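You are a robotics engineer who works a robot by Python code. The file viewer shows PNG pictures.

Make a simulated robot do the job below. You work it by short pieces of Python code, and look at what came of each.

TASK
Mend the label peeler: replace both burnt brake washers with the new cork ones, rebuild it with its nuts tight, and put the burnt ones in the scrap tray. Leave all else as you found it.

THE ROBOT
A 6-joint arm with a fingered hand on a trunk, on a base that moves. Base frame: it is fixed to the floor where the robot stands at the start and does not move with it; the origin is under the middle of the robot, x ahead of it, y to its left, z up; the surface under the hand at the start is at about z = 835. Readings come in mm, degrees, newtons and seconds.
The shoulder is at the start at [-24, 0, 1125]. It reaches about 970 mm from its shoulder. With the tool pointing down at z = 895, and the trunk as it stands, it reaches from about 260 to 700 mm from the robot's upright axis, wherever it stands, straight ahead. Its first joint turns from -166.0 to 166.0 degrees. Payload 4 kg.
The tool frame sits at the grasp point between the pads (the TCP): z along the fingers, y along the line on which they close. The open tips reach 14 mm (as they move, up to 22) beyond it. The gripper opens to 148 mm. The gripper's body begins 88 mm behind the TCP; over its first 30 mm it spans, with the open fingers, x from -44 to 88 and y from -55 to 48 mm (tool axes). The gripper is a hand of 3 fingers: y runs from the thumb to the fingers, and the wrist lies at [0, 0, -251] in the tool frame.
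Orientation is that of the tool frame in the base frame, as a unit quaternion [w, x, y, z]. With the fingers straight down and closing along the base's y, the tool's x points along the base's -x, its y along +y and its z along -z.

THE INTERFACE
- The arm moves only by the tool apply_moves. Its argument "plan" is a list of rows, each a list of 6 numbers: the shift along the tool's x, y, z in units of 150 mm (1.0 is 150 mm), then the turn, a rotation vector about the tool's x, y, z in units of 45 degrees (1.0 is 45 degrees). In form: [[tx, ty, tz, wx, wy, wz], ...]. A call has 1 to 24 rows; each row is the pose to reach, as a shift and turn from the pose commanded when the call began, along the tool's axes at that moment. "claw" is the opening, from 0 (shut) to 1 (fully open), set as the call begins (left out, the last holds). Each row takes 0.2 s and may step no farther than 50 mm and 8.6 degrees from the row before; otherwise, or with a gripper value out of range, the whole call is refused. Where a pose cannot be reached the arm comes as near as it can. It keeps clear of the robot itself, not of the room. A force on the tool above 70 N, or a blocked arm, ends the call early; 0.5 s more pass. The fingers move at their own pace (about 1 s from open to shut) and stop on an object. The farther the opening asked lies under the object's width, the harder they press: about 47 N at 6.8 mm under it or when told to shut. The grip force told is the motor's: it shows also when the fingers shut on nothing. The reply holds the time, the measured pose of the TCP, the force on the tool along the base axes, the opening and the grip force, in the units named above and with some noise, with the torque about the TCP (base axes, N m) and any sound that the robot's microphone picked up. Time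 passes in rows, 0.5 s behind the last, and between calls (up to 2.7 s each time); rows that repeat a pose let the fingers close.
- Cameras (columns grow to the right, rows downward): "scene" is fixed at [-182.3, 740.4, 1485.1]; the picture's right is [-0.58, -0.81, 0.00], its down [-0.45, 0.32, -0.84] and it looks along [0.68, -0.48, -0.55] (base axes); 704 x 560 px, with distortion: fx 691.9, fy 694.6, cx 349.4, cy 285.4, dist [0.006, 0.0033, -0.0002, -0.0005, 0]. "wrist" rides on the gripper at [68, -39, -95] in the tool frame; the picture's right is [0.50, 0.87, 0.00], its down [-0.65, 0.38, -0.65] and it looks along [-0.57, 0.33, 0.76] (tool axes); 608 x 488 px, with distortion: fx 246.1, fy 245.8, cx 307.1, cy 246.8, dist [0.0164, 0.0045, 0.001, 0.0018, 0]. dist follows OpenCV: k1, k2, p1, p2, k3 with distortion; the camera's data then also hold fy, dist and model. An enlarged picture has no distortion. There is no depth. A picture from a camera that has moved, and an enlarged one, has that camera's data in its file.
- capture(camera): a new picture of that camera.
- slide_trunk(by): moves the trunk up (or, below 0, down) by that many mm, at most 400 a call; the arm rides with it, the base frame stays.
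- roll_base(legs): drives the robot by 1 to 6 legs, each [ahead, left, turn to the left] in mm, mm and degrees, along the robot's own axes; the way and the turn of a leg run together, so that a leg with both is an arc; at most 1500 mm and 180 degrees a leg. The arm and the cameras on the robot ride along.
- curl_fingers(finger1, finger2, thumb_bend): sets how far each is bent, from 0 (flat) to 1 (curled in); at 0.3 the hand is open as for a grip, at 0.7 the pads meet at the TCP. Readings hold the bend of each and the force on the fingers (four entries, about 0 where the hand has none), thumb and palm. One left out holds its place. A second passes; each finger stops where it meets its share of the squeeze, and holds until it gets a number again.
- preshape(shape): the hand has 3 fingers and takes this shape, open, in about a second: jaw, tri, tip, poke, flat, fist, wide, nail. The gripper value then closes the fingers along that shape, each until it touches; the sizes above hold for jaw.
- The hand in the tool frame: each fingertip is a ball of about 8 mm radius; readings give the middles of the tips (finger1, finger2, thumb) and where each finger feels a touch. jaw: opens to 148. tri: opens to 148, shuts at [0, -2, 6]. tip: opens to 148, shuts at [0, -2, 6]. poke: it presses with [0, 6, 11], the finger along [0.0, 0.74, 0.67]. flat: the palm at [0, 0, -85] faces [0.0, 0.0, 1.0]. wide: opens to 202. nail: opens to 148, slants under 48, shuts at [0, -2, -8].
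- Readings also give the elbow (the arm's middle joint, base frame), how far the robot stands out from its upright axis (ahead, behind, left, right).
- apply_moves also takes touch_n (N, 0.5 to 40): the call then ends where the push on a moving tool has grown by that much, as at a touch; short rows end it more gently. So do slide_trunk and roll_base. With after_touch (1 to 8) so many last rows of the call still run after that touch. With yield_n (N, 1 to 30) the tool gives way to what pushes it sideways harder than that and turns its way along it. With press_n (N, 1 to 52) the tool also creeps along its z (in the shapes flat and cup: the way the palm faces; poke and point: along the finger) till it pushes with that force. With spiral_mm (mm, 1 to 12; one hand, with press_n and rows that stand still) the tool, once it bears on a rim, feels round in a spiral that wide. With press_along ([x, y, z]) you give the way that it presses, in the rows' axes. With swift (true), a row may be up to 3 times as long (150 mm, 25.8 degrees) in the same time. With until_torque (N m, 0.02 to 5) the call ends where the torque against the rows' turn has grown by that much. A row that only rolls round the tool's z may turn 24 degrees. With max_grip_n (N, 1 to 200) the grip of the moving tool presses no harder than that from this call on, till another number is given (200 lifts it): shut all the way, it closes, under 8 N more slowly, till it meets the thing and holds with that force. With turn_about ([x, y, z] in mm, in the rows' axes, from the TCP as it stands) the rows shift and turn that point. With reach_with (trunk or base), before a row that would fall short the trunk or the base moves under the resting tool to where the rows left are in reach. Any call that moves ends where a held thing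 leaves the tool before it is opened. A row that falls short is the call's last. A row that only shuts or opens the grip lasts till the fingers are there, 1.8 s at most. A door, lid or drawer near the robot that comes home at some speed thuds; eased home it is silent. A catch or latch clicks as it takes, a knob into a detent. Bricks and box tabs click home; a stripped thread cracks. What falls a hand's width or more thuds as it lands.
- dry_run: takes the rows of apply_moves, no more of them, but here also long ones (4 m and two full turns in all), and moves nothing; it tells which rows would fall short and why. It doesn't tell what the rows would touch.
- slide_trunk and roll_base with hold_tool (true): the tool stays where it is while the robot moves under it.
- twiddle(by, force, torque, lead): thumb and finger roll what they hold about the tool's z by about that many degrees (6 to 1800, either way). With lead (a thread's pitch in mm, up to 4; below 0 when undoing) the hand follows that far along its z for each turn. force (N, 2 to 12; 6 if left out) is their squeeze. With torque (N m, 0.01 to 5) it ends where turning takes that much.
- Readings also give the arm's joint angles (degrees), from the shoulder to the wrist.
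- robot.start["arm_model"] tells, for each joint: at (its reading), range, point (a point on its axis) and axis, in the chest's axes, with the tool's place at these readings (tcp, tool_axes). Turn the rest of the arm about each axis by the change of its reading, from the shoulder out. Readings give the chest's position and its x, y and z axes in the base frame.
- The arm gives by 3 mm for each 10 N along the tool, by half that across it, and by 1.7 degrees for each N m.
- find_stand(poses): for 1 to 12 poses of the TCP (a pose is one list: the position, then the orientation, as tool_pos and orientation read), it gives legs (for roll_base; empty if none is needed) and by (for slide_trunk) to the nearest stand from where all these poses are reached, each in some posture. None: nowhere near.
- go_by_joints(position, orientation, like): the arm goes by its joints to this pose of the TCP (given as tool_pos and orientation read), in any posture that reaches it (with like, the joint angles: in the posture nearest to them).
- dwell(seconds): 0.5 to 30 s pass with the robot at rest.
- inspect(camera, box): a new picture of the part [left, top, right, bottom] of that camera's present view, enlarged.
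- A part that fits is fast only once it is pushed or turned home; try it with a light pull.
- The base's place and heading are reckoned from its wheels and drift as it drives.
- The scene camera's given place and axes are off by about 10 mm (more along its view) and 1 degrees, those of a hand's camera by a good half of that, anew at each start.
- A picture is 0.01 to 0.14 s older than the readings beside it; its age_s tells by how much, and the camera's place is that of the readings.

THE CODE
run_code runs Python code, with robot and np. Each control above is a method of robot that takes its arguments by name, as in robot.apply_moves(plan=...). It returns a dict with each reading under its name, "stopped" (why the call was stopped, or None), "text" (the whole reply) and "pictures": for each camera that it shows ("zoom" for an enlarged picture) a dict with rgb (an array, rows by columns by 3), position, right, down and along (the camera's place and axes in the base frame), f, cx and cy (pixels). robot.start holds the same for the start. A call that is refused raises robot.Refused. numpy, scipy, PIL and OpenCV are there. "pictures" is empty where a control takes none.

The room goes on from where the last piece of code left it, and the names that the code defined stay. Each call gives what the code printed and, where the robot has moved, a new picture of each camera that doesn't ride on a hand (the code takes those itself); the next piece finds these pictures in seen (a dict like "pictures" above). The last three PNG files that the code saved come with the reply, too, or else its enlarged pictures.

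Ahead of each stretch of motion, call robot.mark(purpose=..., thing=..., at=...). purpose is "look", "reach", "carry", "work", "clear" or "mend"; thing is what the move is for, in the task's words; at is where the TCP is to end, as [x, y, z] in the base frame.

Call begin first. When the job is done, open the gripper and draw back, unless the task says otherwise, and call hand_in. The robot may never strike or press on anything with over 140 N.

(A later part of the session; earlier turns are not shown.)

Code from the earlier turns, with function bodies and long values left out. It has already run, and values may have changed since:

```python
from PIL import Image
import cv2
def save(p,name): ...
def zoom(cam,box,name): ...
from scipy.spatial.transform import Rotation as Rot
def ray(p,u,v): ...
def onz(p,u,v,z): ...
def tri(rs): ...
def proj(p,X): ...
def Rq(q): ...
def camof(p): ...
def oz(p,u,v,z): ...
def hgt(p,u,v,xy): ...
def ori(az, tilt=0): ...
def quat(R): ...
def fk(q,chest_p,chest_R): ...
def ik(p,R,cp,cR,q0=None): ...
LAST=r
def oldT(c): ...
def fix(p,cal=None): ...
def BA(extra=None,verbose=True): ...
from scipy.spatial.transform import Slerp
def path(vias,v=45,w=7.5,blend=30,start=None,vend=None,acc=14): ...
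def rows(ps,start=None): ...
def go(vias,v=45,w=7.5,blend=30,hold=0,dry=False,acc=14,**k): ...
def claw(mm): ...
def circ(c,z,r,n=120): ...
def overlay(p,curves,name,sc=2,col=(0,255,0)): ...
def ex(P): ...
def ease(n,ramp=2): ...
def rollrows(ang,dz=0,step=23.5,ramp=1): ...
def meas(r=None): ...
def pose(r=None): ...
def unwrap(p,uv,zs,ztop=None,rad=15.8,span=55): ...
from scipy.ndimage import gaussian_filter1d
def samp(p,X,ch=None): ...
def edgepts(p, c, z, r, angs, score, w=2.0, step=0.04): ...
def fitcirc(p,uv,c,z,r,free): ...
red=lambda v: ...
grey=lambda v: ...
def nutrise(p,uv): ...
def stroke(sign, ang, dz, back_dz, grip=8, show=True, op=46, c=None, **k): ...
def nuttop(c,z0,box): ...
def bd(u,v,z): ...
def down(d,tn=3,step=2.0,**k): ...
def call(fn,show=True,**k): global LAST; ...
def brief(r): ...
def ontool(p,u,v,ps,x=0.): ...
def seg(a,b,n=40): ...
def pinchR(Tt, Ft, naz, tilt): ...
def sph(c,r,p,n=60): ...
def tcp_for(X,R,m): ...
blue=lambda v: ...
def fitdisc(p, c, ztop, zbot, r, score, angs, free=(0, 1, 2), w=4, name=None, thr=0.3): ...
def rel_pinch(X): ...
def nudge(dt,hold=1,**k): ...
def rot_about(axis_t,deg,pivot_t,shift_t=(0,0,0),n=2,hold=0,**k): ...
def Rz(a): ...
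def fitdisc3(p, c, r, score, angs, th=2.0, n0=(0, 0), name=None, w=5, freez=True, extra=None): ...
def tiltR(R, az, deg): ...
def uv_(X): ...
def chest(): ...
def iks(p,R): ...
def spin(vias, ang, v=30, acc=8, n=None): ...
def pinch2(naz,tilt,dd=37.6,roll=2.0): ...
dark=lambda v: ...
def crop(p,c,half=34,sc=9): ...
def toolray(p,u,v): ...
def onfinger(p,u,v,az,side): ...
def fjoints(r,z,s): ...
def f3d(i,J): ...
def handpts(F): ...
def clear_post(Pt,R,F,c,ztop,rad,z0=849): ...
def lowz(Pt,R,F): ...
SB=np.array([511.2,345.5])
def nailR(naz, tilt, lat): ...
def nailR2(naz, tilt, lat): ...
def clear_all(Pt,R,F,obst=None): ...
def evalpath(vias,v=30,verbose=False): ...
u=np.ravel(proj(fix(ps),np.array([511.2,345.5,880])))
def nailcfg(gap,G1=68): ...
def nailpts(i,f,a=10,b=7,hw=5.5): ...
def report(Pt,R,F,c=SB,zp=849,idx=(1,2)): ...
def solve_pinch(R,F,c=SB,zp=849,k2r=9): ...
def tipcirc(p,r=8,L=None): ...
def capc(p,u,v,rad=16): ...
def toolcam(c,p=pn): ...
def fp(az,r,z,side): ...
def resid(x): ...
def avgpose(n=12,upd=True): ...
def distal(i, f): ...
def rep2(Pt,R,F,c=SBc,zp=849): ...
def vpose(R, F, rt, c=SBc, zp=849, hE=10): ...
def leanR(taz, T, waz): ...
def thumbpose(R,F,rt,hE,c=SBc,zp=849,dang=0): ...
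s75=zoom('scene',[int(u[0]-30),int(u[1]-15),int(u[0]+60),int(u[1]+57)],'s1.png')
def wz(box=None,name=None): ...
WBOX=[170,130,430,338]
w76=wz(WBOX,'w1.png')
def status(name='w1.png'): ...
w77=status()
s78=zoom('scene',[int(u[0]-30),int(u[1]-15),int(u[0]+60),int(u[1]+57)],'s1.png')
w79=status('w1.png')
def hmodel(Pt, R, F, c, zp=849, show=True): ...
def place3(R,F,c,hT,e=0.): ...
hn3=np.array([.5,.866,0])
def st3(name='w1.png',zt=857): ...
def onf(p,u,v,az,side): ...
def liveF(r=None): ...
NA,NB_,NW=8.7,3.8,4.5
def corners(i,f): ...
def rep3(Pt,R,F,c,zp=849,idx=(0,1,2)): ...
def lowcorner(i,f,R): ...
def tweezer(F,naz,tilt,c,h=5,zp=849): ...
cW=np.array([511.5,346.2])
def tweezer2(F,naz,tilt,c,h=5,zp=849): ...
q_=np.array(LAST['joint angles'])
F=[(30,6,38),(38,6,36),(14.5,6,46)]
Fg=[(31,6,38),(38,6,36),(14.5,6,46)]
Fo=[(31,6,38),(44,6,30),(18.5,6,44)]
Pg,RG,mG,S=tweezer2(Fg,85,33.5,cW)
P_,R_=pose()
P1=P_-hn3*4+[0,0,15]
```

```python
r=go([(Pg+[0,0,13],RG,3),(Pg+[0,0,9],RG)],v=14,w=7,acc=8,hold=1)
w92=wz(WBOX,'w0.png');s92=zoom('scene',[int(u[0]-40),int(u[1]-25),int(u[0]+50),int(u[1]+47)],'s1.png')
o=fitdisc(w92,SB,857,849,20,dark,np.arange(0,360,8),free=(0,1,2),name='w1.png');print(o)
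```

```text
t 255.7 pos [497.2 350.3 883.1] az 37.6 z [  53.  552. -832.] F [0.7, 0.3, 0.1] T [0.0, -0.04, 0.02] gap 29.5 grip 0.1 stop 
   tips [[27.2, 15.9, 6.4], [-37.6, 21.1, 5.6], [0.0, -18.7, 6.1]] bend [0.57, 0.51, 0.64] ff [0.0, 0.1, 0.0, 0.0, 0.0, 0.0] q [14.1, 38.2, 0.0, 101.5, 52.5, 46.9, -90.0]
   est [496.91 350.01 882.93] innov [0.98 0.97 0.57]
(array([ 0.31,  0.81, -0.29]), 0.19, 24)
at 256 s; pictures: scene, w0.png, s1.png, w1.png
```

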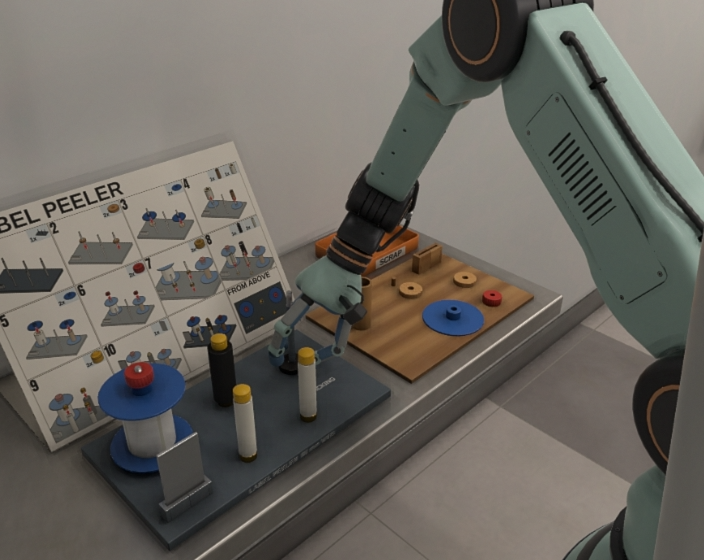

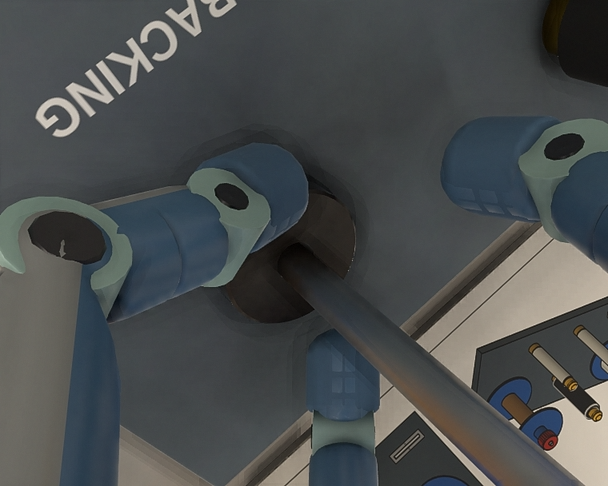

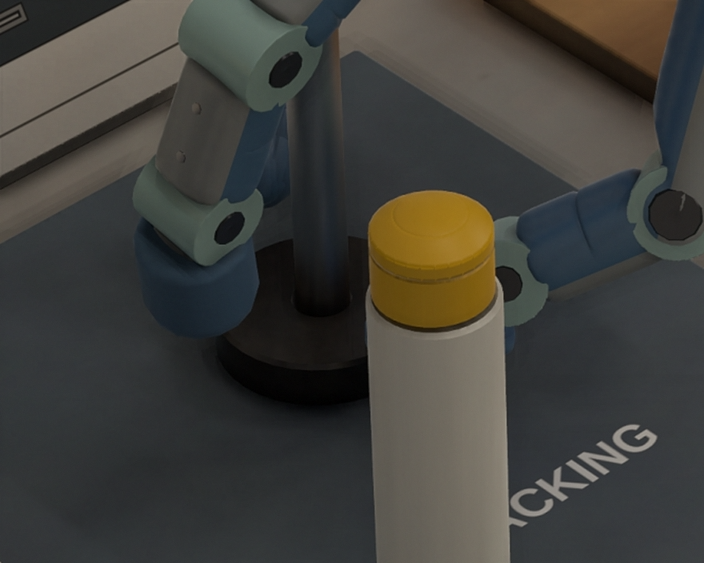

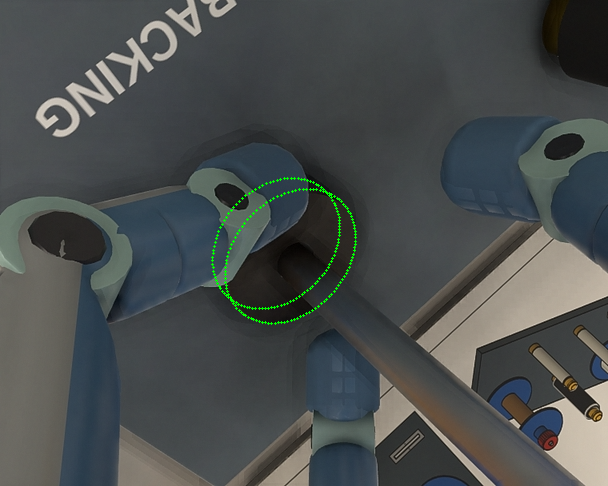

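```python
def slant(K2,T): return np.degrees(np.arctan2(K2[0]-T[0],T[1]-K2[1])),np.hypot(K2[0]-T[0],T[1]-K2[1])
for sd in (10,11.3,12.5):
    kt=onf(w92,232,195,270,sd);kf=onf(w92,565,146,30,-sd);print(sd,kt,slant(kt,(18.7,6.1)),kf,slant(kf,(31.5,6.4)))
print(onf(w92,67,237,270,10.2))
```

```text
10 [ 29.82 -12.42] (np.float64(30.98092516363292), np.float64(21.603894931517996)) [ 47.88 -10.76] (np.float64(43.67619572519378), np.float64(23.725567238245283))
11.3 [ 30.12 -14.38] (np.float64(29.138365684285837), np.float64(23.44822255779088)) [ 47.66 -12.65] (np.float64(40.307909127088365), np.float64(24.97585219398307))
12.5 [ 30.39 -16.19] (np.float64(27.67856051607168), np.float64(25.169158644216047)) [ 47.45 -14.39] (np.float64(37.492791377351125), np.float64(26.199411610756513))
[ 50.12 -38.63]
at 256 s; pictures: none, as the robot has not moved
```

```python
cW=SB+o[0][:2];SL=[40,33,30]
Fg=[(31.5,6,40),(37,6,37),(13.8,6,32)]
Pg,RG,mG,S=tweezer2(Fg,85,33.5,cW);print(S,Pg,np.degrees(Rot.from_matrix(RG@pose()[1].T).magnitude()));rep3(Pg,RG,Fg,cW);rep3(Pg,RG,liveF(),cW)
P_,R_=pose()
pl=[(Pg+[0,0,5.5],RG),(Pg+[0,0,2],RG)]+[(Pg+[0,0,2-k],RG) for k in range(1,9)]
r=call('apply_moves',plan=rows(pl),touch_n=1.6)
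def st4(name='w1.png',zt=857,fit=True):
    p=wz(WBOX,name);o=fitdisc(p,SB,zt,zt-8,20,dark,np.arange(0,360,8),free=(0,1,2));print('washer',o)
    P_,R_=pose();rep3(P_,R_,liveF(),SB+o[0][:2],zp=zt-8+o[0][2],idx=(1,2))
    for i,t in enumerate(LAST.get('touch',[]) or []):
        if t is not None and not isinstance(t,str):
            X=P_+R_@np.array(t);print('  touch',i,'h %.1f r %.1f'%(X[2]-(zt-8)-o[0][2],np.hypot(*(X[:2]-SB-o[0][:2]))),'from tip',np.array(t)-LAST['fingertips'][i])
    return p,o
w93,o=st4()
```

```text
40.79799978987342 [497.94 349.99 874.22] 2.0216832387879062
  f1 T h 36.9 r 38.3 ball gap 26.3 | low corner h 27.8 r 43.4 az 123 | upper h 29.2 r 40.6 | knuckle h 47.1
  f2 T h 15.2 r 22.1 ball gap -0.5 | low corner h 5.0 r 20.4 az -5 | upper h 9.8 r 23.7 | knuckle h 16.5
  f3 T h 14.7 r 23.6 ball gap -0.4 | low corner h 5.0 r 20.4 az 175 | upper h 8.5 r 27.4 | knuckle h 14.1
   {'f1': 11.2, 'f2': 9.4, 'f3': 10.9, 'palm': 4.0, 'cam': 72.8}
  f1 T h 36.6 r 38.5 ball gap 26.1 | low corner h 27.5 r 43.6 az 122 | upper h 28.9 r 40.8 | knuckle h 46.8
  f2 T h 14.7 r 28.2 ball gap 2.6 | low corner h 4.4 r 27.0 az -8 | upper h 9.2 r 29.7 | knuckle h 17.0
  f3 T h 12.7 r 27.4 ball gap 0.8 | low corner h 2.9 r 24.2 az -178 | upper h 6.3 r 30.6 | knuckle h 12.6
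   {'f1': 11.1, 'f2': 15.5, 'f3': 14.7, 'palm': 4.0, 'cam': 72.8}
t 257.4 pos [497.9 351.7 874. ] az 35.5 z [  51.  552. -832.] F [-0.1, 0.4, 0.7] T [0.0, 0.0, -0.01] gap 29.5 grip 0.2 stop stopped in row 6: the force on the tool changed by as much as was asked; the commanded pos
   tips [[27.2, 15.9, 6.4], [-37.6, 21.1, 5.6], [0.0, -18.7, 6.1]] bend [0.57, 0.51, 0.64] ff [0.0, 0.0, 0.1, 0.0, 0.2, 0.0] q [14.0, 39.4, 0.0, 101.0, 53.1, 46.6, -88.7]
   est [497.9 351.7 874. ] innov None
washer (array([-1.  ,  1.67,  1.55]), 0.28, 28)
  f2 T h 13.0 r 29.3 ball gap 2.5 | low corner h 2.7 r 28.2 az -6 | upper h 7.5 r 31.1 | knuckle h 15.2
  f3 T h 10.9 r 26.0 ball gap -1.3 | low corner h 1.1 r 22.9 az -180 | upper h 4.5 r 29.5 | knuckle h 10.8
   {'f1': 9.9, 'f2': 16.6, 'f3': 13.3, 'palm': 3.1, 'cam': 71.5}
at 257 s; pictures: scene, w1.png
```

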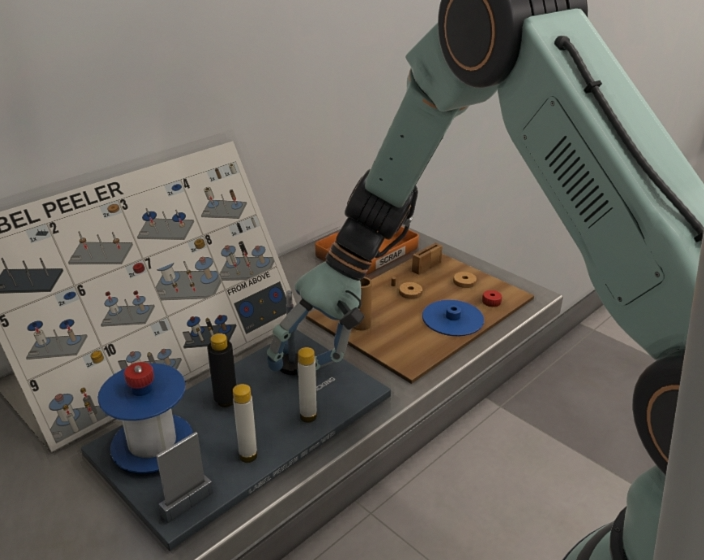

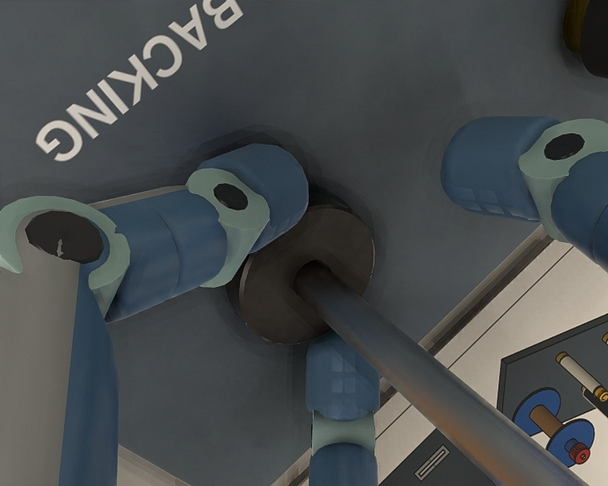

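```python
P_,R_=pose();cW=SB+o[0][:2]
M=P_+R_@mG;Pn=P_+np.r_[(cW-M[:2])*.85,2.8];print(Pn-P_)
r=call('apply_moves',plan=rows([((P_+Pn)/2+[0,0,.5],R_),(Pn,R_)]),max_grip_n=8)
robot.mark(purpose='work',thing='burnt brake washer of the backing reel',at=[float(x) for x in Pn])
r=call('curl_fingers',finger2=.572,thumb_bend=.684)
SL=[40,37,32]
w94,o=st4();s94=zoom('scene',[int(u[0]-35),int(u[1]-15),int(u[0]+35),int(u[1]+41)],'s1.png')
```

```text
[-1.09 -0.72  2.8 ]
t 258.1 pos [496.5 350.1 878. ] az 35.5 z [  51.  552. -832.] F [0.4, 0.0, -0.9] T [-0.02, 0.04, 0.0] gap 30.0 grip 0.1 stop 
   tips [[27.2, 15.9, 6.4], [-37.6, 21.1, 5.6], [0.0, -18.7, 6.1]] bend [0.57, 0.51, 0.64] ff [0.1, 0.1, 0.0, 0.0, 0.1, 0.0] q [14.1, 39.0, 0.0, 101.2, 52.9, 46.8, -88.5]
   est [496.59 350.36 877.64] innov [-0.31 -0.88  1.2 ]
t 259.4 pos [497.9 349.9 876.7] az 35.6 z [  51.  553. -831.] F [2.7, 0.1, 1.5] T [0.01, -0.1, 0.01] gap 23.9 grip 1.4 stop 
   tips [[27.2, 15.9, 6.4], [-29.4, 18.2, 6.6], [1.2, -12.2, 5.4]] bend [0.57, 0.55, 0.68] ff [0.0, 3.6, 0.0, 0.0, 0.1, 0.1] q [14.1, 38.9, 0.0, 101.2, 52.9, 46.8, -88.6]
   >> mean force: [0.59, -0.02, 0.5]
   >> touch: [-, [-31.9, 14.3, 13.4], -]
   est [497.51 350.04 876.98] innov [ 1.31 -0.46 -0.94]
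washer (array([ 1.05,  1.44, -1.5 ]), 0.14, 21)
  f2 T h 19.4 r 18.7 ball gap 3.4 | low corner h 9.1 r 17.0 az -5 | upper h 14.0 r 20.5 | knuckle h 20.6
  f3 T h 20.1 r 23.6 ball gap 4.6 | low corner h 10.4 r 20.4 az 175 | upper h 13.8 r 27.4 | knuckle h 19.3
   {'f1': 12.6, 'f2': 6.0, 'f3': 10.9, 'palm': 5.4, 'cam': 74.3}
  touch 1 h 11.8 r 17.9 from tip [-2.5 -3.9  6.8]
at 259 s; pictures: scene, w1.png, s1.png
```

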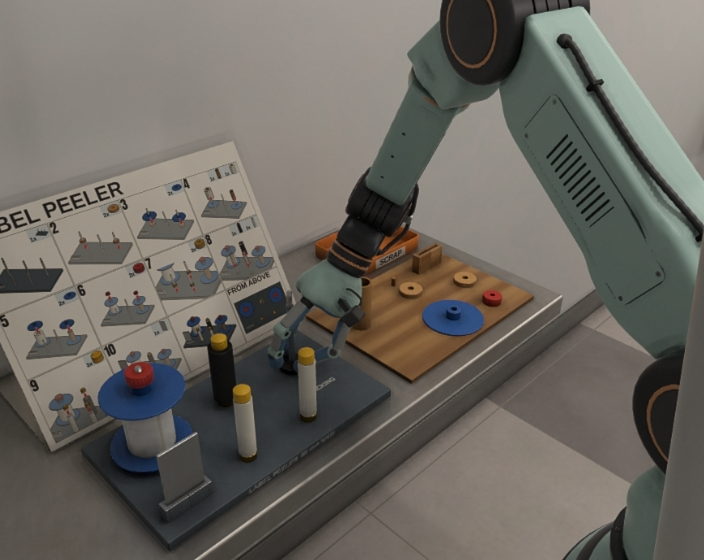

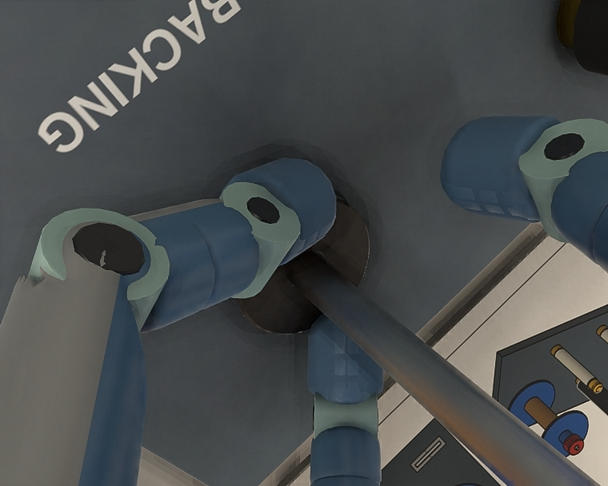

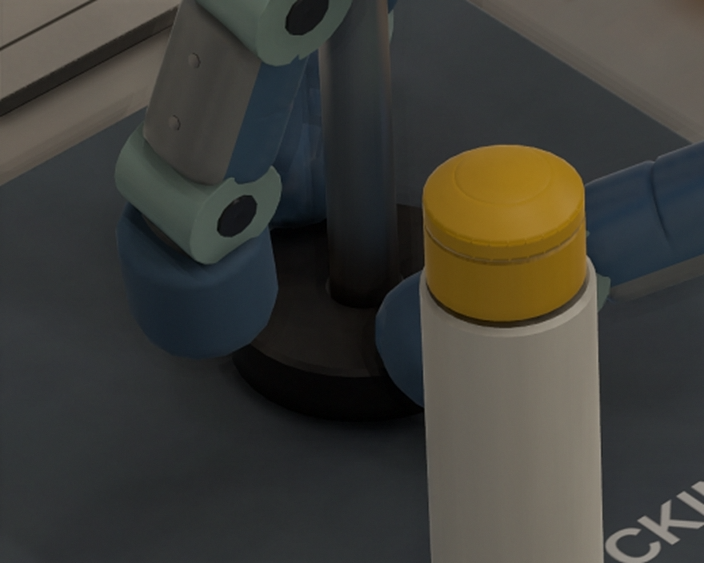

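```python
for k in range(2):
    r=call('dwell',seconds=.5)
    P_,R_=pose()
    for i,t in enumerate(r.get('touch',[]) or []):
        if t is not None and not isinstance(t,str): print(i,'from tip (world)',R_@(np.array(t)-r['fingertips'][i]),'at',P_+R_@np.array(t))
w95=wz([250,190,370,286],'w1.png');s95=zoom('scene',[int(u[0]-35),int(u[1]-15),int(u[0]+35),int(u[1]+41)],'s1.png')
```

```text
t 259.9 pos [498.1 349.8 876.6] az 35.6 z [  53.  553. -832.] F [4.0, 0.3, 2.4] T [0.01, -0.18, 0.02] gap 23.9 grip 3.4 stop 
   tips [[27.2, 15.9, 6.4], [-29.4, 18.2, 6.6], [1.2, -12.2, 5.4]] bend [0.57, 0.55, 0.68] ff [0.0, 6.1, 0.1, 0.1, 0.5, 0.0] q [14.2, 38.9, 0.0, 101.2, 53.1, 46.7, -88.9]
   >> mean force: [3.12, 0.26, 2.58]
   >> touch: [-, [-32.0, 13.5, 14.4], [-4.5, -13.0, 11.8]]
   est [497.51 350.04 876.98] innov [ 0.59 -0.24 -0.38]
1 from tip (world) [-1.38  0.14 -9.37] at [529.56 344.67 858.07]
2 from tip (world) [ 3.51 -0.54 -7.84] at [491.4  346.75 860.24]
t 260.4 pos [498.  349.7 876.7] az 35.6 z [  53.  553. -832.] F [3.4, 1.3, 2.8] T [0.05, -0.15, 0.05] gap 23.9 grip 2.0 stop 
   tips [[27.2, 15.9, 6.4], [-29.4, 18.2, 6.6], [1.2, -12.2, 5.4]] bend [0.57, 0.55, 0.68] ff [0.0, 5.4, 0.0, 0.1, 0.1, 0.0] q [14.2, 38.9, 0.0, 101.2, 53.1, 46.7, -88.9]
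   >> mean force: [3.66, 0.51, 2.81]
   >> touch: [-, [-31.3, 13.8, 13.8], -]
   est [497.51 350.04 876.98] innov [ 0.49 -0.34 -0.28]
1 from tip (world) [-1.65  0.42 -8.48] at [529.29 344.95 858.96]
at 260 s; pictures: scene, w1.png, s1.png
```

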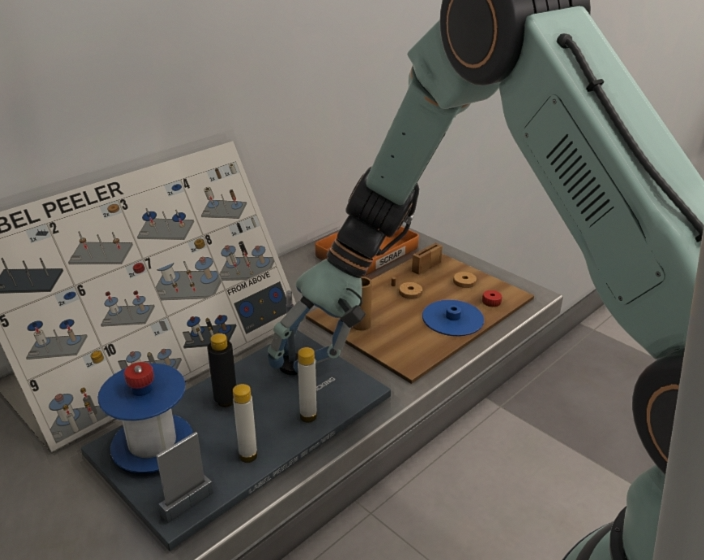

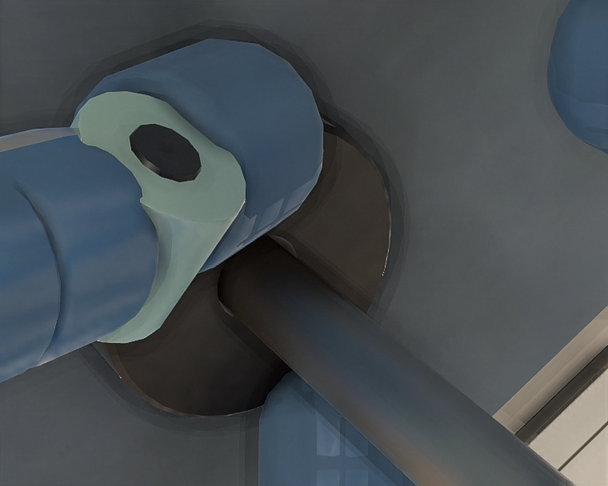

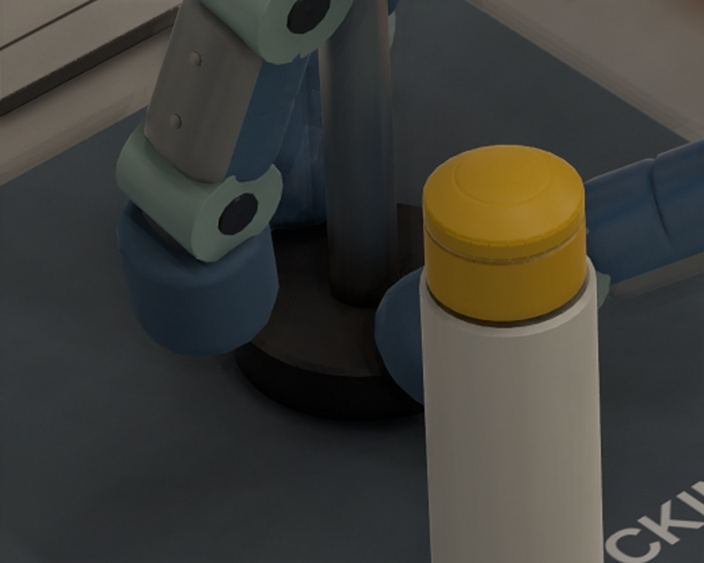

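```python
def prof(p,x0,x1,y0,y1): return p['rgb'][y0:y1,x0:x1].astype(float).mean((1,2))
for x in (160,200,240,275):
    out=[]
    for p_ in (s75,s78):
        a=gaussian_filter1d(prof(p_,x-6,x+6,230,340),1.5,order=1);k1=np.argmin(a[:75]);k2=np.argmax(a[50:])+50;out.append((230+k1,230+k2))
    print(x,out)
im=np.vstack([np.clip(p_['rgb'][140:340,110:310].astype(float)*3,0,255).astype(np.uint8) for p_ in (s75,s78)]);im=np.hstack([im[:200],im[200:]])
Image.fromarray(cv2.resize(im,None,fx=3,fy=3,interpolation=cv2.INTER_CUBIC)).save('s1.png')
im=np.hstack([np.clip(p_['rgb'][90:300,190:410].astype(float)*2,0,255).astype(np.uint8) for p_ in (w76,w77,w79)])
Image.fromarray(cv2.resize(im,None,fx=2,fy=2,interpolation=cv2.INTER_CUBIC)).save('w1.png')
for nm in ('w76','w77','w79'): print(nm,globals()[nm]['raw'],globals()[nm]['position'])
```

```text
160 [(np.int64(269), np.int64(303)), (np.int64(271), np.int64(308))]
200 [(np.int64(284), np.int64(319)), (np.int64(286), np.int64(321))]
240 [(np.int64(288), np.int64(323)), (np.int64(289), np.int64(325))]
275 [(np.int64(284), np.int64(319)), (np.int64(284), np.int64(321))]
w76 [424.7 331.9 950.8] [422.68 331.89 950.82]
w77 [424.1 334.  951.7] [424.71 333.52 951.32]
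w79 [423.4 333.2 953.6] [424.24 333.15 954.52]
at 260 s; pictures: s1.png, w1.png
```

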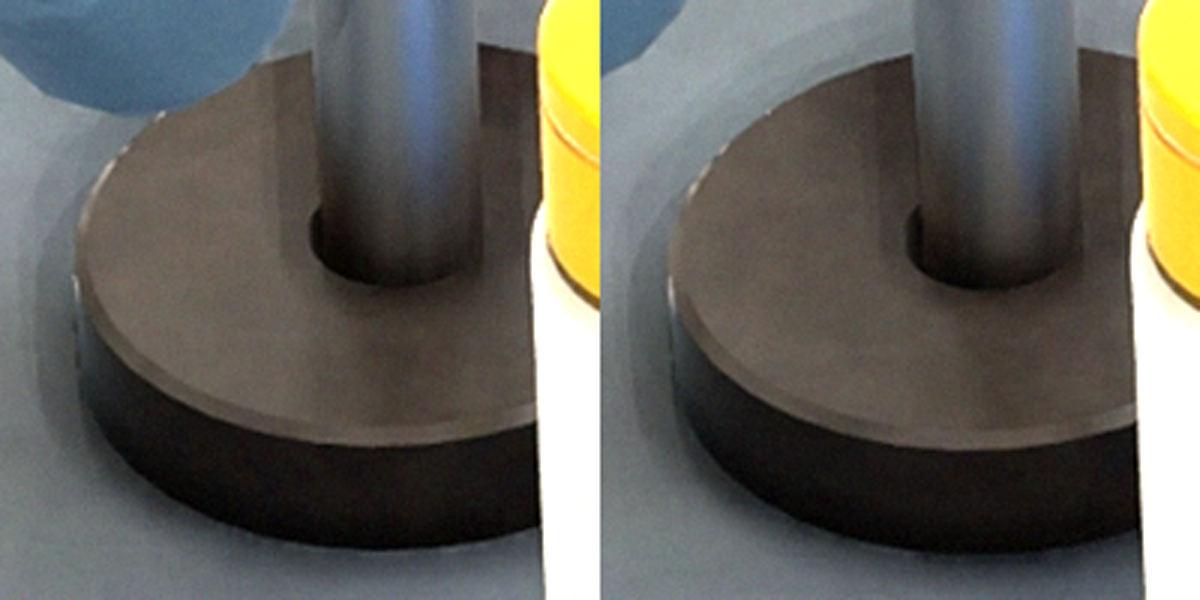

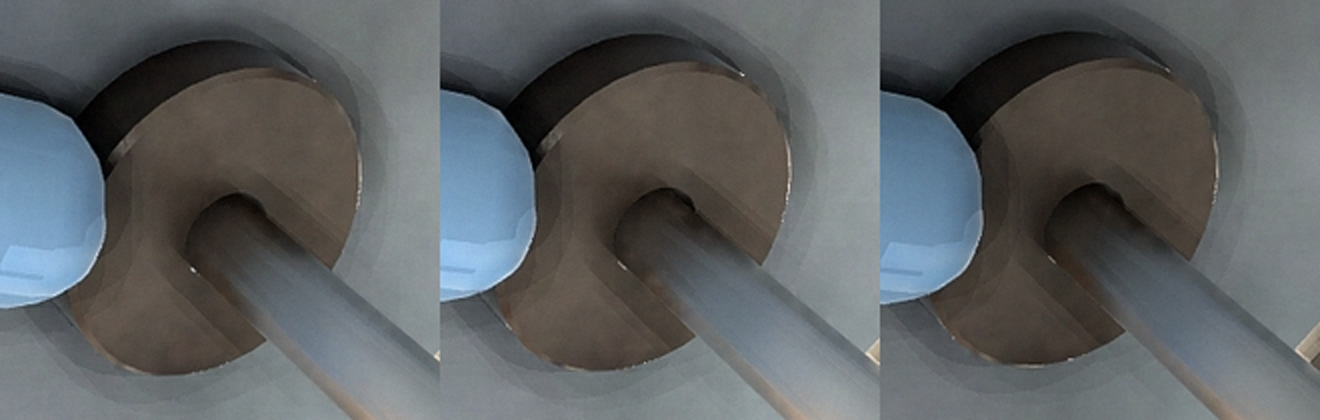

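```python
r=call('curl_fingers',finger2=.515,thumb_bend=.640)
P_,R_=pose();cW=np.array([510.6,346.6])
def sphc(i,f):
    T,E,K,ax,do,et=distal(i,f);return T+2.5*do
Fc=[(31.5,6,40),(40,6,35),(18,6,30)]
a_,b_=sphc(1,Fc[1]),sphc(2,Fc[2]);RS=pinchR(a_,b_,85,33)[0];mS=(a_+b_)/2
Ps_=np.r_[cW,851+9.5]-RS@mS;print(Ps_,P_,np.degrees(Rot.from_matrix(RS@R_.T).as_rotvec()));rep3(Ps_,RS,Fc,cW,zp=851)
pl=[((P_+Ps_)/2+[0,0,1],Slerp([0,1],Rot.from_matrix([R_,RS]))(.5).as_matrix())]+[(Ps_+[0,0,2.5-k],RS) for k in range(0,8)]
r=call('apply_moves',plan=rows(pl),touch_n=2.2)
def touches():
    P_,R_=pose()
    for i,t in enumerate(LAST.get('touch',[]) or []):
        if t is not None and not isinstance(t,str): print('  touch',i,'from tip (world)',R_@(np.array(t)-LAST['fingertips'][i]),'at',P_+R_@np.array(t))
    print('  tips (world)',[P_+R_@np.array(t) for t in LAST['fingertips'][1:]])
touches();SL=[40,33,30];w96,o=st4()
```

```text
t 261.5 pos [496.4 350.  876.2] az 35.5 z [  51.  552. -832.] F [-0.9, -0.3, -0.4] T [0.0, 0.01, -0.04] gap 29.2 grip 0.1 stop 
   tips [[27.2, 15.9, 6.4], [-38.4, 21.9, 6.1], [-0.4, -18.9, 5.3]] bend [0.57, 0.5, 0.65] ff [0.1, 0.0, 0.0, 0.0, 0.0, 0.0] q [14.2, 39.0, 0.0, 101.2, 52.9, 46.8, -88.6]
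   >> mean force: [0.68, 0.14, 0.89]
   est [496.73 350.01 876.43] innov [-1.11 -0.04 -0.78]
[498.88 355.18 873.63] [496.73 350.01 876.43] [-0.45  2.4  -3.69]
  f1 T h 34.4 r 41.2 ball gap 25.8 | low corner h 25.4 r 46.2 az 115 | upper h 26.4 r 44.0 | knuckle h 44.7
  f2 T h 10.8 r 25.5 ball gap -1.8 | low corner h 0.5 r 23.9 az -1 | upper h 5.2 r 28.2 | knuckle h 12.2
  f3 T h 11.1 r 25.9 ball gap -1.3 | low corner h 1.1 r 23.5 az 168 | upper h 4.7 r 30.5 | knuckle h 11.5
   {'f1': 6.2, 'f2': 12.8, 'f3': 13.2, 'palm': -1.7, 'cam': 66.5}
t 263.5 pos [497.9 354.9 874.1] az 31.6 z [  53.  539. -841.] F [-0.4, 0.3, 2.1] T [0.0, -0.08, 0.0] gap 30.0 grip 1.1 stop stopped in row 7: the force on the tool changed by as much as was asked; the commanded pos
   tips [[27.2, 15.9, 6.4], [-37.8, 21.7, 5.4], [0.8, -19.8, 6.2]] bend [0.57, 0.51, 0.64] ff [0.0, 1.6, 0.0, 0.1, 0.0, 0.0] q [13.2, 39.1, 0.0, 101.1, 52.6, 45.5, -83.4]
   >> touch: [-, [-39.4, 16.7, 14.6], -]
   est [497.9 354.9 874.1] innov None
  touch 1 from tip (world) [ -2.52   1.42 -10.19] at [535.79 343.86 852.03]
  tips (world) [array([538.3 , 342.44, 862.22]), array([482.02, 349.13, 862.03])]
washer (array([-0.96,  0.29,  1.24]), 0.29, 23)
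  f2 T h 12.0 r 28.3 ball gap 1.2 | low corner h 1.7 r 27.0 az -3 | upper h 6.4 r 30.9 | knuckle h 14.0
  f3 T h 11.5 r 27.9 ball gap 0.6 | low corner h 1.5 r 25.4 az 170 | upper h 5.1 r 32.3 | knuckle h 11.9
   {'f1': 6.9, 'f2': 15.6, 'f3': 15.2, 'palm': -2.4, 'cam': 67.2}
  touch 1 h 1.8 r 25.6 from tip [-1.6 -5.   9.2]
at 264 s; pictures: scene, w1.png
```

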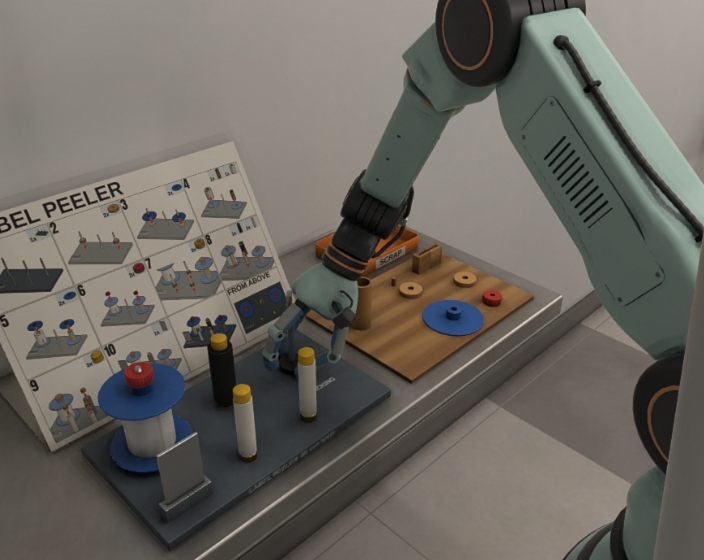

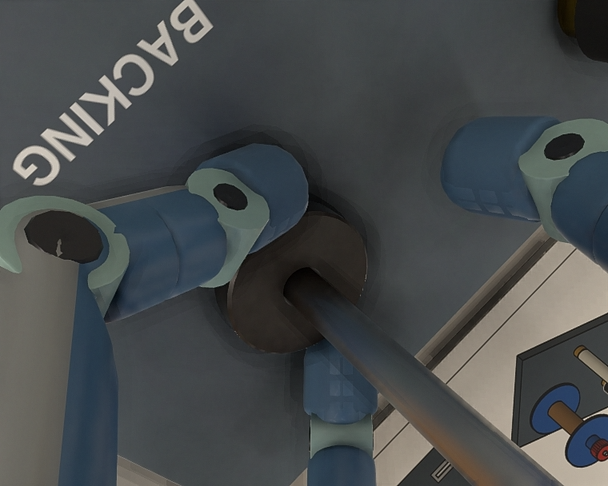

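```python
NA,NB_,NW=8.6,3.3,4.8
P_,R_=pose();cW=(SB+o[0][:2]+np.array([510.6,346.6]))/2;print(cW)
Fg=[(31.5,6,40),(35.5,6,36),(13,5.8,32)]
a_,b_=R_@lowcorner(1,Fg[1],R_),R_@lowcorner(2,Fg[2],R_);m=(a_+b_)/2
Pn=np.r_[cW-m[:2],P_[2]+.2];print(Pn-P_);rep3(Pn,R_,Fg,cW,zp=851.7);rep3(Pn,R_,liveF(),cW,zp=851.7)
r=call('apply_moves',plan=rows([((P_+Pn)/2+[0,0,.4],R_),(Pn,R_)]))
r=call('curl_fingers',finger2=.562,thumb_bend=.680)
SL=[40,36,32];touches();w97,o=st4();s97=zoom('scene',[int(u[0]-35),int(u[1]-15),int(u[0]+35),int(u[1]+41)],'s1.png')
```

```text
[510.42 346.19]
[ 0.31 -4.14  0.2 ]
  f1 T h 34.2 r 37.7 ball gap 23.7 | low corner h 25.3 r 42.5 az 118 | upper h 26.4 r 39.7 | knuckle h 44.5
  f2 T h 11.6 r 21.3 ball gap -4.1 | low corner h 1.6 r 19.0 az -9 | upper h 6.5 r 22.8 | knuckle h 12.8
  f3 T h 13.0 r 22.3 ball gap -2.5 | low corner h 3.4 r 19.0 az 171 | upper h 7.3 r 26.4 | knuckle h 12.9
   {'f1': 6.9, 'f2': 8.6, 'f3': 9.6, 'palm': 1.8, 'cam': 68.0}
  f1 T h 33.9 r 37.9 ball gap 23.5 | low corner h 25.0 r 42.7 az 118 | upper h 26.0 r 39.9 | knuckle h 44.2
  f2 T h 10.8 r 29.3 ball gap 1.7 | low corner h 0.6 r 27.3 az -14 | upper h 5.6 r 30.3 | knuckle h 12.7
  f3 T h 10.2 r 27.7 ball gap -0.0 | low corner h 0.5 r 24.4 az -180 | upper h 4.3 r 30.8 | knuckle h 10.6
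   {'f1': 6.8, 'f2': 16.6, 'f3': 15.0, 'palm': 1.8, 'cam': 68.0}
t 264.4 pos [497.5 350.7 872.8] az 31.6 z [  52.  539. -841.] F [-0.5, 0.5, 0.0] T [0.02, 0.02, 0.01] gap 30.0 grip 0.2 stop 
   tips [[27.2, 15.9, 6.4], [-36.7, 22.7, 5.7], [0.8, -19.8, 6.2]] bend [0.57, 0.51, 0.64] ff [0.0, 0.0, 0.0, 0.0, 0.1, 0.1] q [13.6, 39.2, 0.0, 100.9, 52.3, 45.8, -83.5]
   est [497.71 350.72 873.25] innov [-0.71 -0.06 -1.5 ]
t 265.7 pos [499.3 350.8 874.8] az 31.6 z [  52.  539. -841.] F [-1.2, 0.2, 2.7] T [-0.05, -0.07, -0.07] gap 22.3 grip 5.1 stop 
   tips [[27.2, 15.9, 6.4], [-33.0, 19.4, 6.1], [0.4, -9.2, 4.8]] bend [0.57, 0.54, 0.68] ff [0.0, 4.4, 0.1, 0.0, 5.5, 0.0] q [13.7, 39.1, 0.0, 101.0, 52.3, 45.8, -83.5]
   >> mean force: [-0.43, -0.54, 1.31]
   >> touch: [-, [-30.7, 16.4, 9.6], [-4.6, -10.3, 12.6]]
   est [498.82 350.78 874.33] innov [1.59 0.08 1.55]
  touch 1 from tip (world) [-3.59  2.   -3.11] at [530.95 342.88 859.87]
  touch 2 from tip (world) [ 2.57  0.23 -8.97] at [494.1  349.37 858.16]
  tips (world) [array([534.54, 340.89, 862.97]), array([491.53, 349.14, 867.13])]
washer (array([ 2.16,  1.48, -0.94]), 0.22, 26)
  f2 T h 14.8 r 22.0 ball gap -1.0 | low corner h 4.7 r 19.5 az -14 | upper h 9.7 r 22.8 | knuckle h 16.0
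  f3 T h 18.9 r 21.7 ball gap 3.0 | low corner h 9.3 r 18.4 az 169 | upper h 13.1 r 26.0 | knuckle h 18.8
   {'f1': 9.2, 'f2': 9.3, 'f3': 9.0, 'palm': 3.2, 'cam': 70.4}
  touch 1 h 11.8 r 18.1 from tip [ 2.3 -3.   3.5]
  touch 2 h 10.1 r 19.4 from tip [-5.  -1.1  7.8]
at 266 s; pictures: scene, w1.png, s1.png
```

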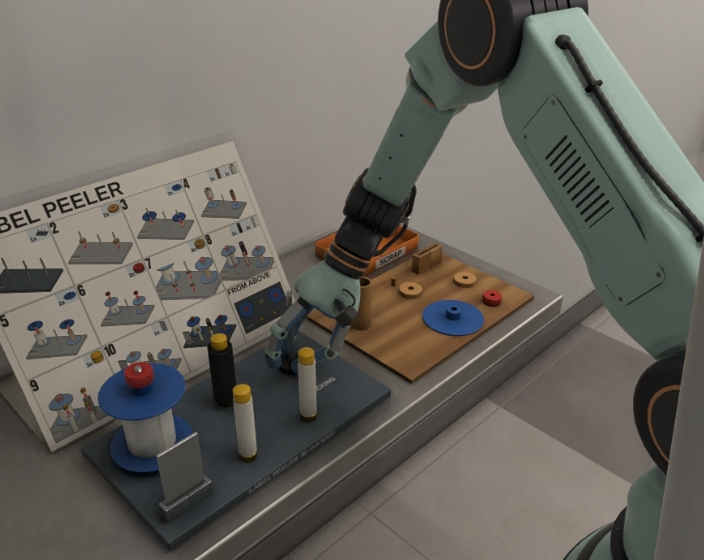

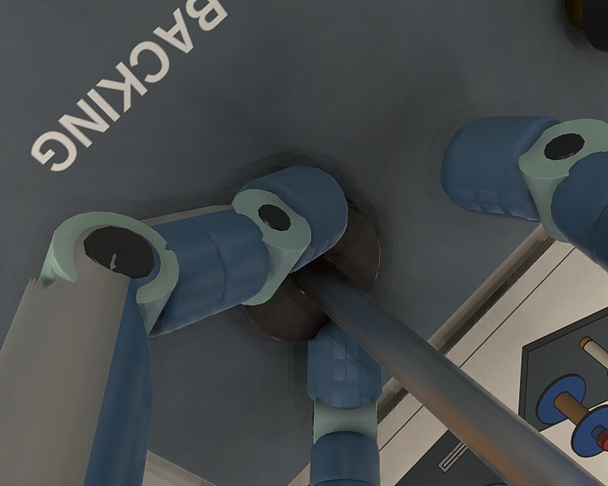

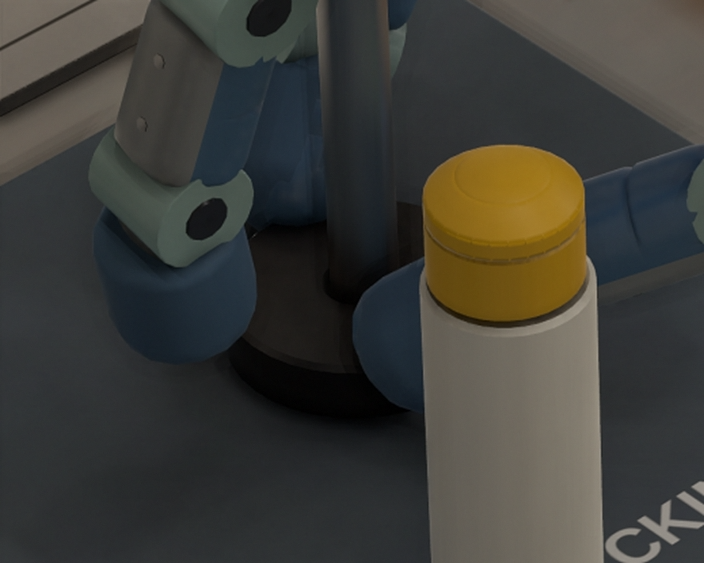

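```python
P_,R_=pose()
robot.mark(purpose='work',thing='burnt brake washer of the backing reel',at=[float(x) for x in P_+[0,0,4]])
r=call('apply_moves',plan=rows([(P_+[0,0,4.5],R_)]))
touches();w98=wz(WBOX,'w1.png');s98=zoom('scene',[int(u[0]-35),int(u[1]-15),int(u[0]+35),int(u[1]+41)],'s1.png')
```

```text
t 266.7 pos [500.1 350.6 878.2] az 31.6 z [  52.  539. -841.] F [0.9, -0.6, 0.3] T [0.0, -0.03, 0.0] gap 24.6 grip 1.3 stop stopped in row 1: the held thing left the tool; the commanded pose is now the measured one
   tips [[27.2, 15.9, 6.4], [-27.4, 18.4, 6.3], [0.1, -13.1, 6.3]] bend [0.57, 0.57, 0.68] ff [0.0, 1.9, 0.1, 0.1, 0.9, 0.0] q [13.7, 38.7, 0.0, 100.9, 51.9, 46.2, -82.9]
   >> touch: [-, [-28.3, 14.8, 14.5], [-4.7, -14.6, 15.3]]
   est [500.1 350.6 878.2] innov None
  touch 1 from tip (world) [-1.88  2.04 -8.56] at [529.76 346.22 860.  ]
  touch 2 from tip (world) [  2.19   0.82 -10.04] at [492.16 348.48 858.15]
  tips (world) [array([531.64, 344.18, 868.56]), array([489.97, 347.66, 868.19])]
at 267 s; pictures: scene, w1.png, s1.png
```

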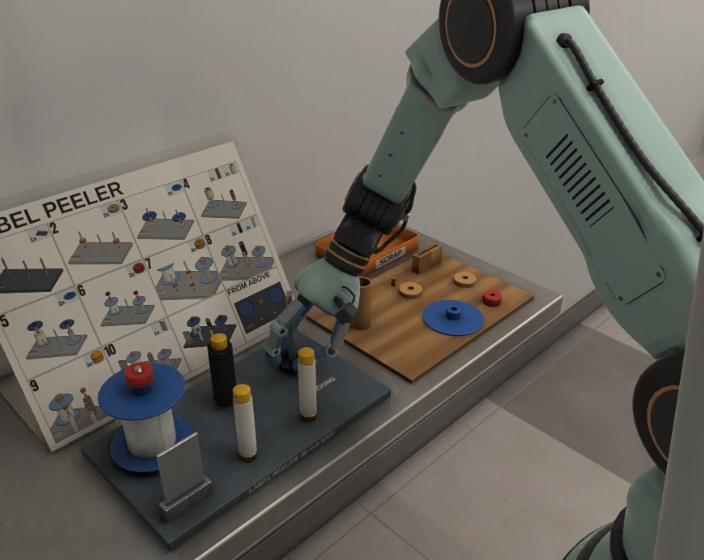

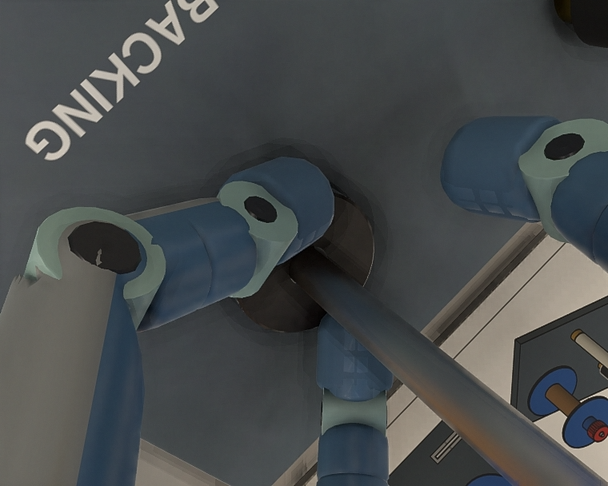

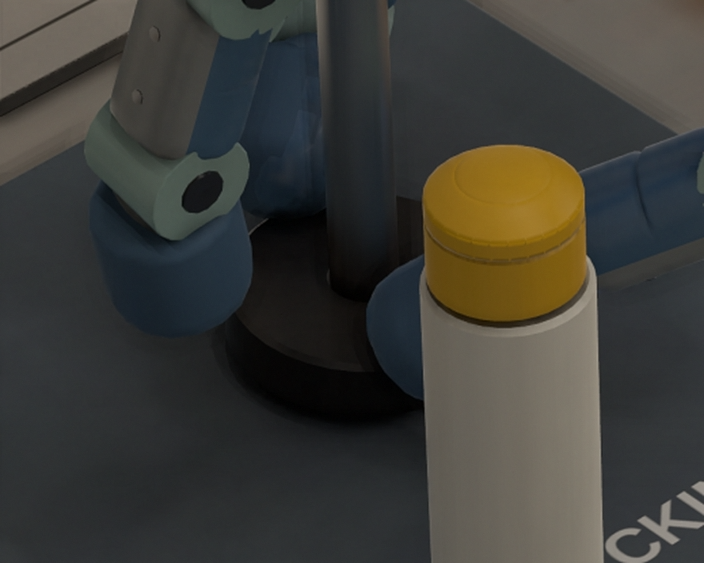

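```python
P_,R_=pose()
r=call('apply_moves',plan=rows([(P_-[0,0,1.5],R_),(P_-[0,0,3.0],R_),(P_-[0,0,3.0],R_),(P_-[0,0,3.0],R_)]))
touches();w99=wz(WBOX,'w1.png');s99=zoom('scene',[int(u[0]-35),int(u[1]-15),int(u[0]+35),int(u[1]+41)],'s1.png')
```

```text
t 267.6 pos [500.5 351.3 876.1] az 31.7 z [  56.  539. -841.] F [0.7, 1.7, 4.1] T [-0.04, -0.16, -0.01] gap 24.6 grip 3.6 stop 
   tips [[27.2, 15.9, 6.4], [-30.3, 17.0, 5.6], [0.0, -13.2, 3.9]] bend [0.57, 0.56, 0.66] ff [0.1, 5.4, 0.0, 0.1, 1.7, 0.1] q [13.7, 38.9, 0.0, 100.9, 52.2, 45.9, -83.4]
   >> mean force: [0.94, 0.67, 3.77]
   >> touch: [-, [-30.5, 12.2, 12.7], [-6.0, -13.2, 12.9]]
   est [500.1 350.6 875.2] innov [0.4 0.7 0.9]
  touch 1 from tip (world) [-3.32  1.34 -7.79] at [528.94 342.47 856.69]
  touch 2 from tip (world) [ 4.11  0.73 -9.98] at [493.94 346.98 857.16]
  tips (world) [array([532.25, 341.13, 864.48]), array([489.83, 346.25, 867.14])]
at 268 s; pictures: scene, w1.png, s1.png
```

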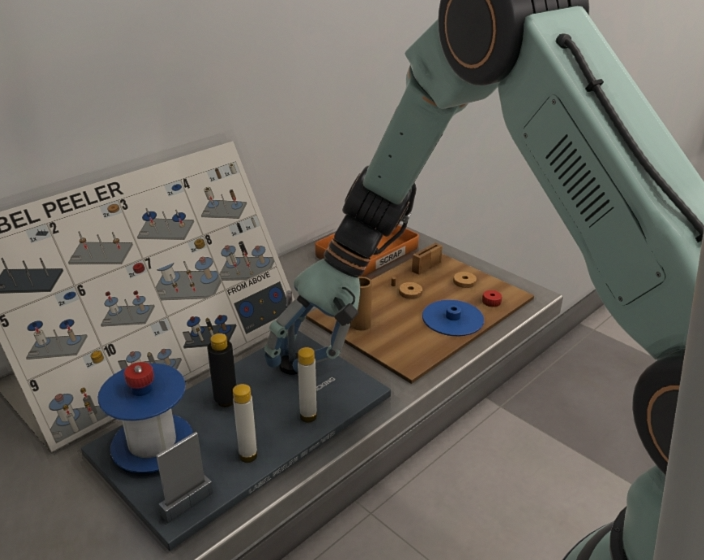

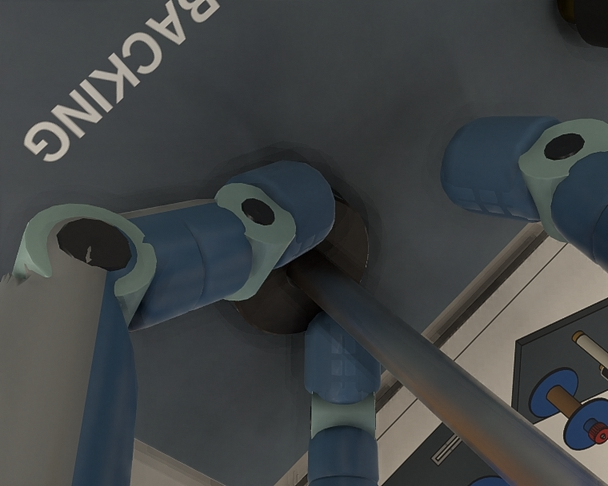

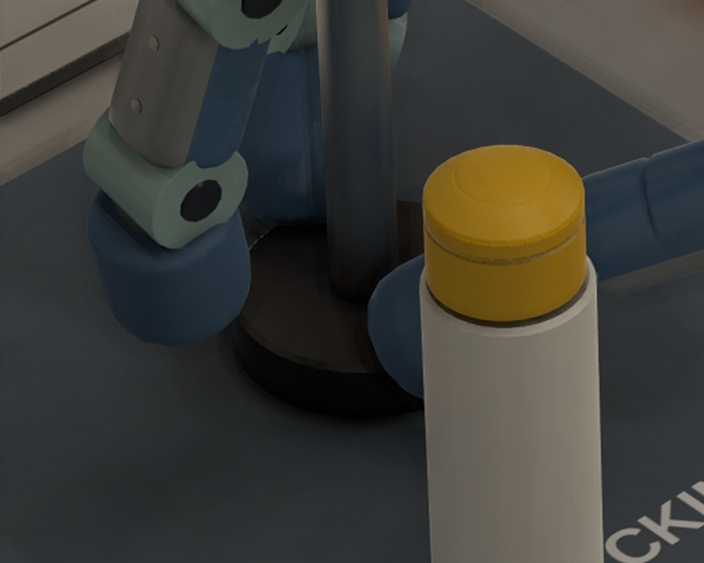

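```python
P_,R_=pose()
r=call('apply_moves',plan=rows([(P_+[0,0,3],R_),(P_+[0,0,6],R_),(P_+[0,0,9],R_)]))
touches();w100=wz(WBOX,'w1.png');s100=zoom('scene',[int(u[0]-35),int(u[1]-15),int(u[0]+35),int(u[1]+41)],'s1.png')
```

```text
t 268.7 pos [500.1 351.  881. ] az 31.6 z [  54.  536. -842.] F [0.4, 0.4, 0.8] T [0.03, 0.02, 0.02] gap 24.0 grip 0.0 stop stopped in row 3: the held thing left the tool; the commanded pose is now the measured one
   tips [[27.2, 15.9, 6.4], [-29.0, 16.9, 5.7], [0.0, -11.2, 5.4]] bend [0.57, 0.56, 0.67] ff [0.1, 0.0, 0.1, 0.0, 0.1, 0.0] q [13.8, 38.3, 0.0, 100.8, 51.6, 46.5, -82.5]
   est [500.1 351.  881. ] innov None
  tips (world) [array([531.38, 342.33, 870.71]), array([491.49, 348.43, 872.4 ])]
at 269 s; pictures: scene, w1.png, s1.png
```

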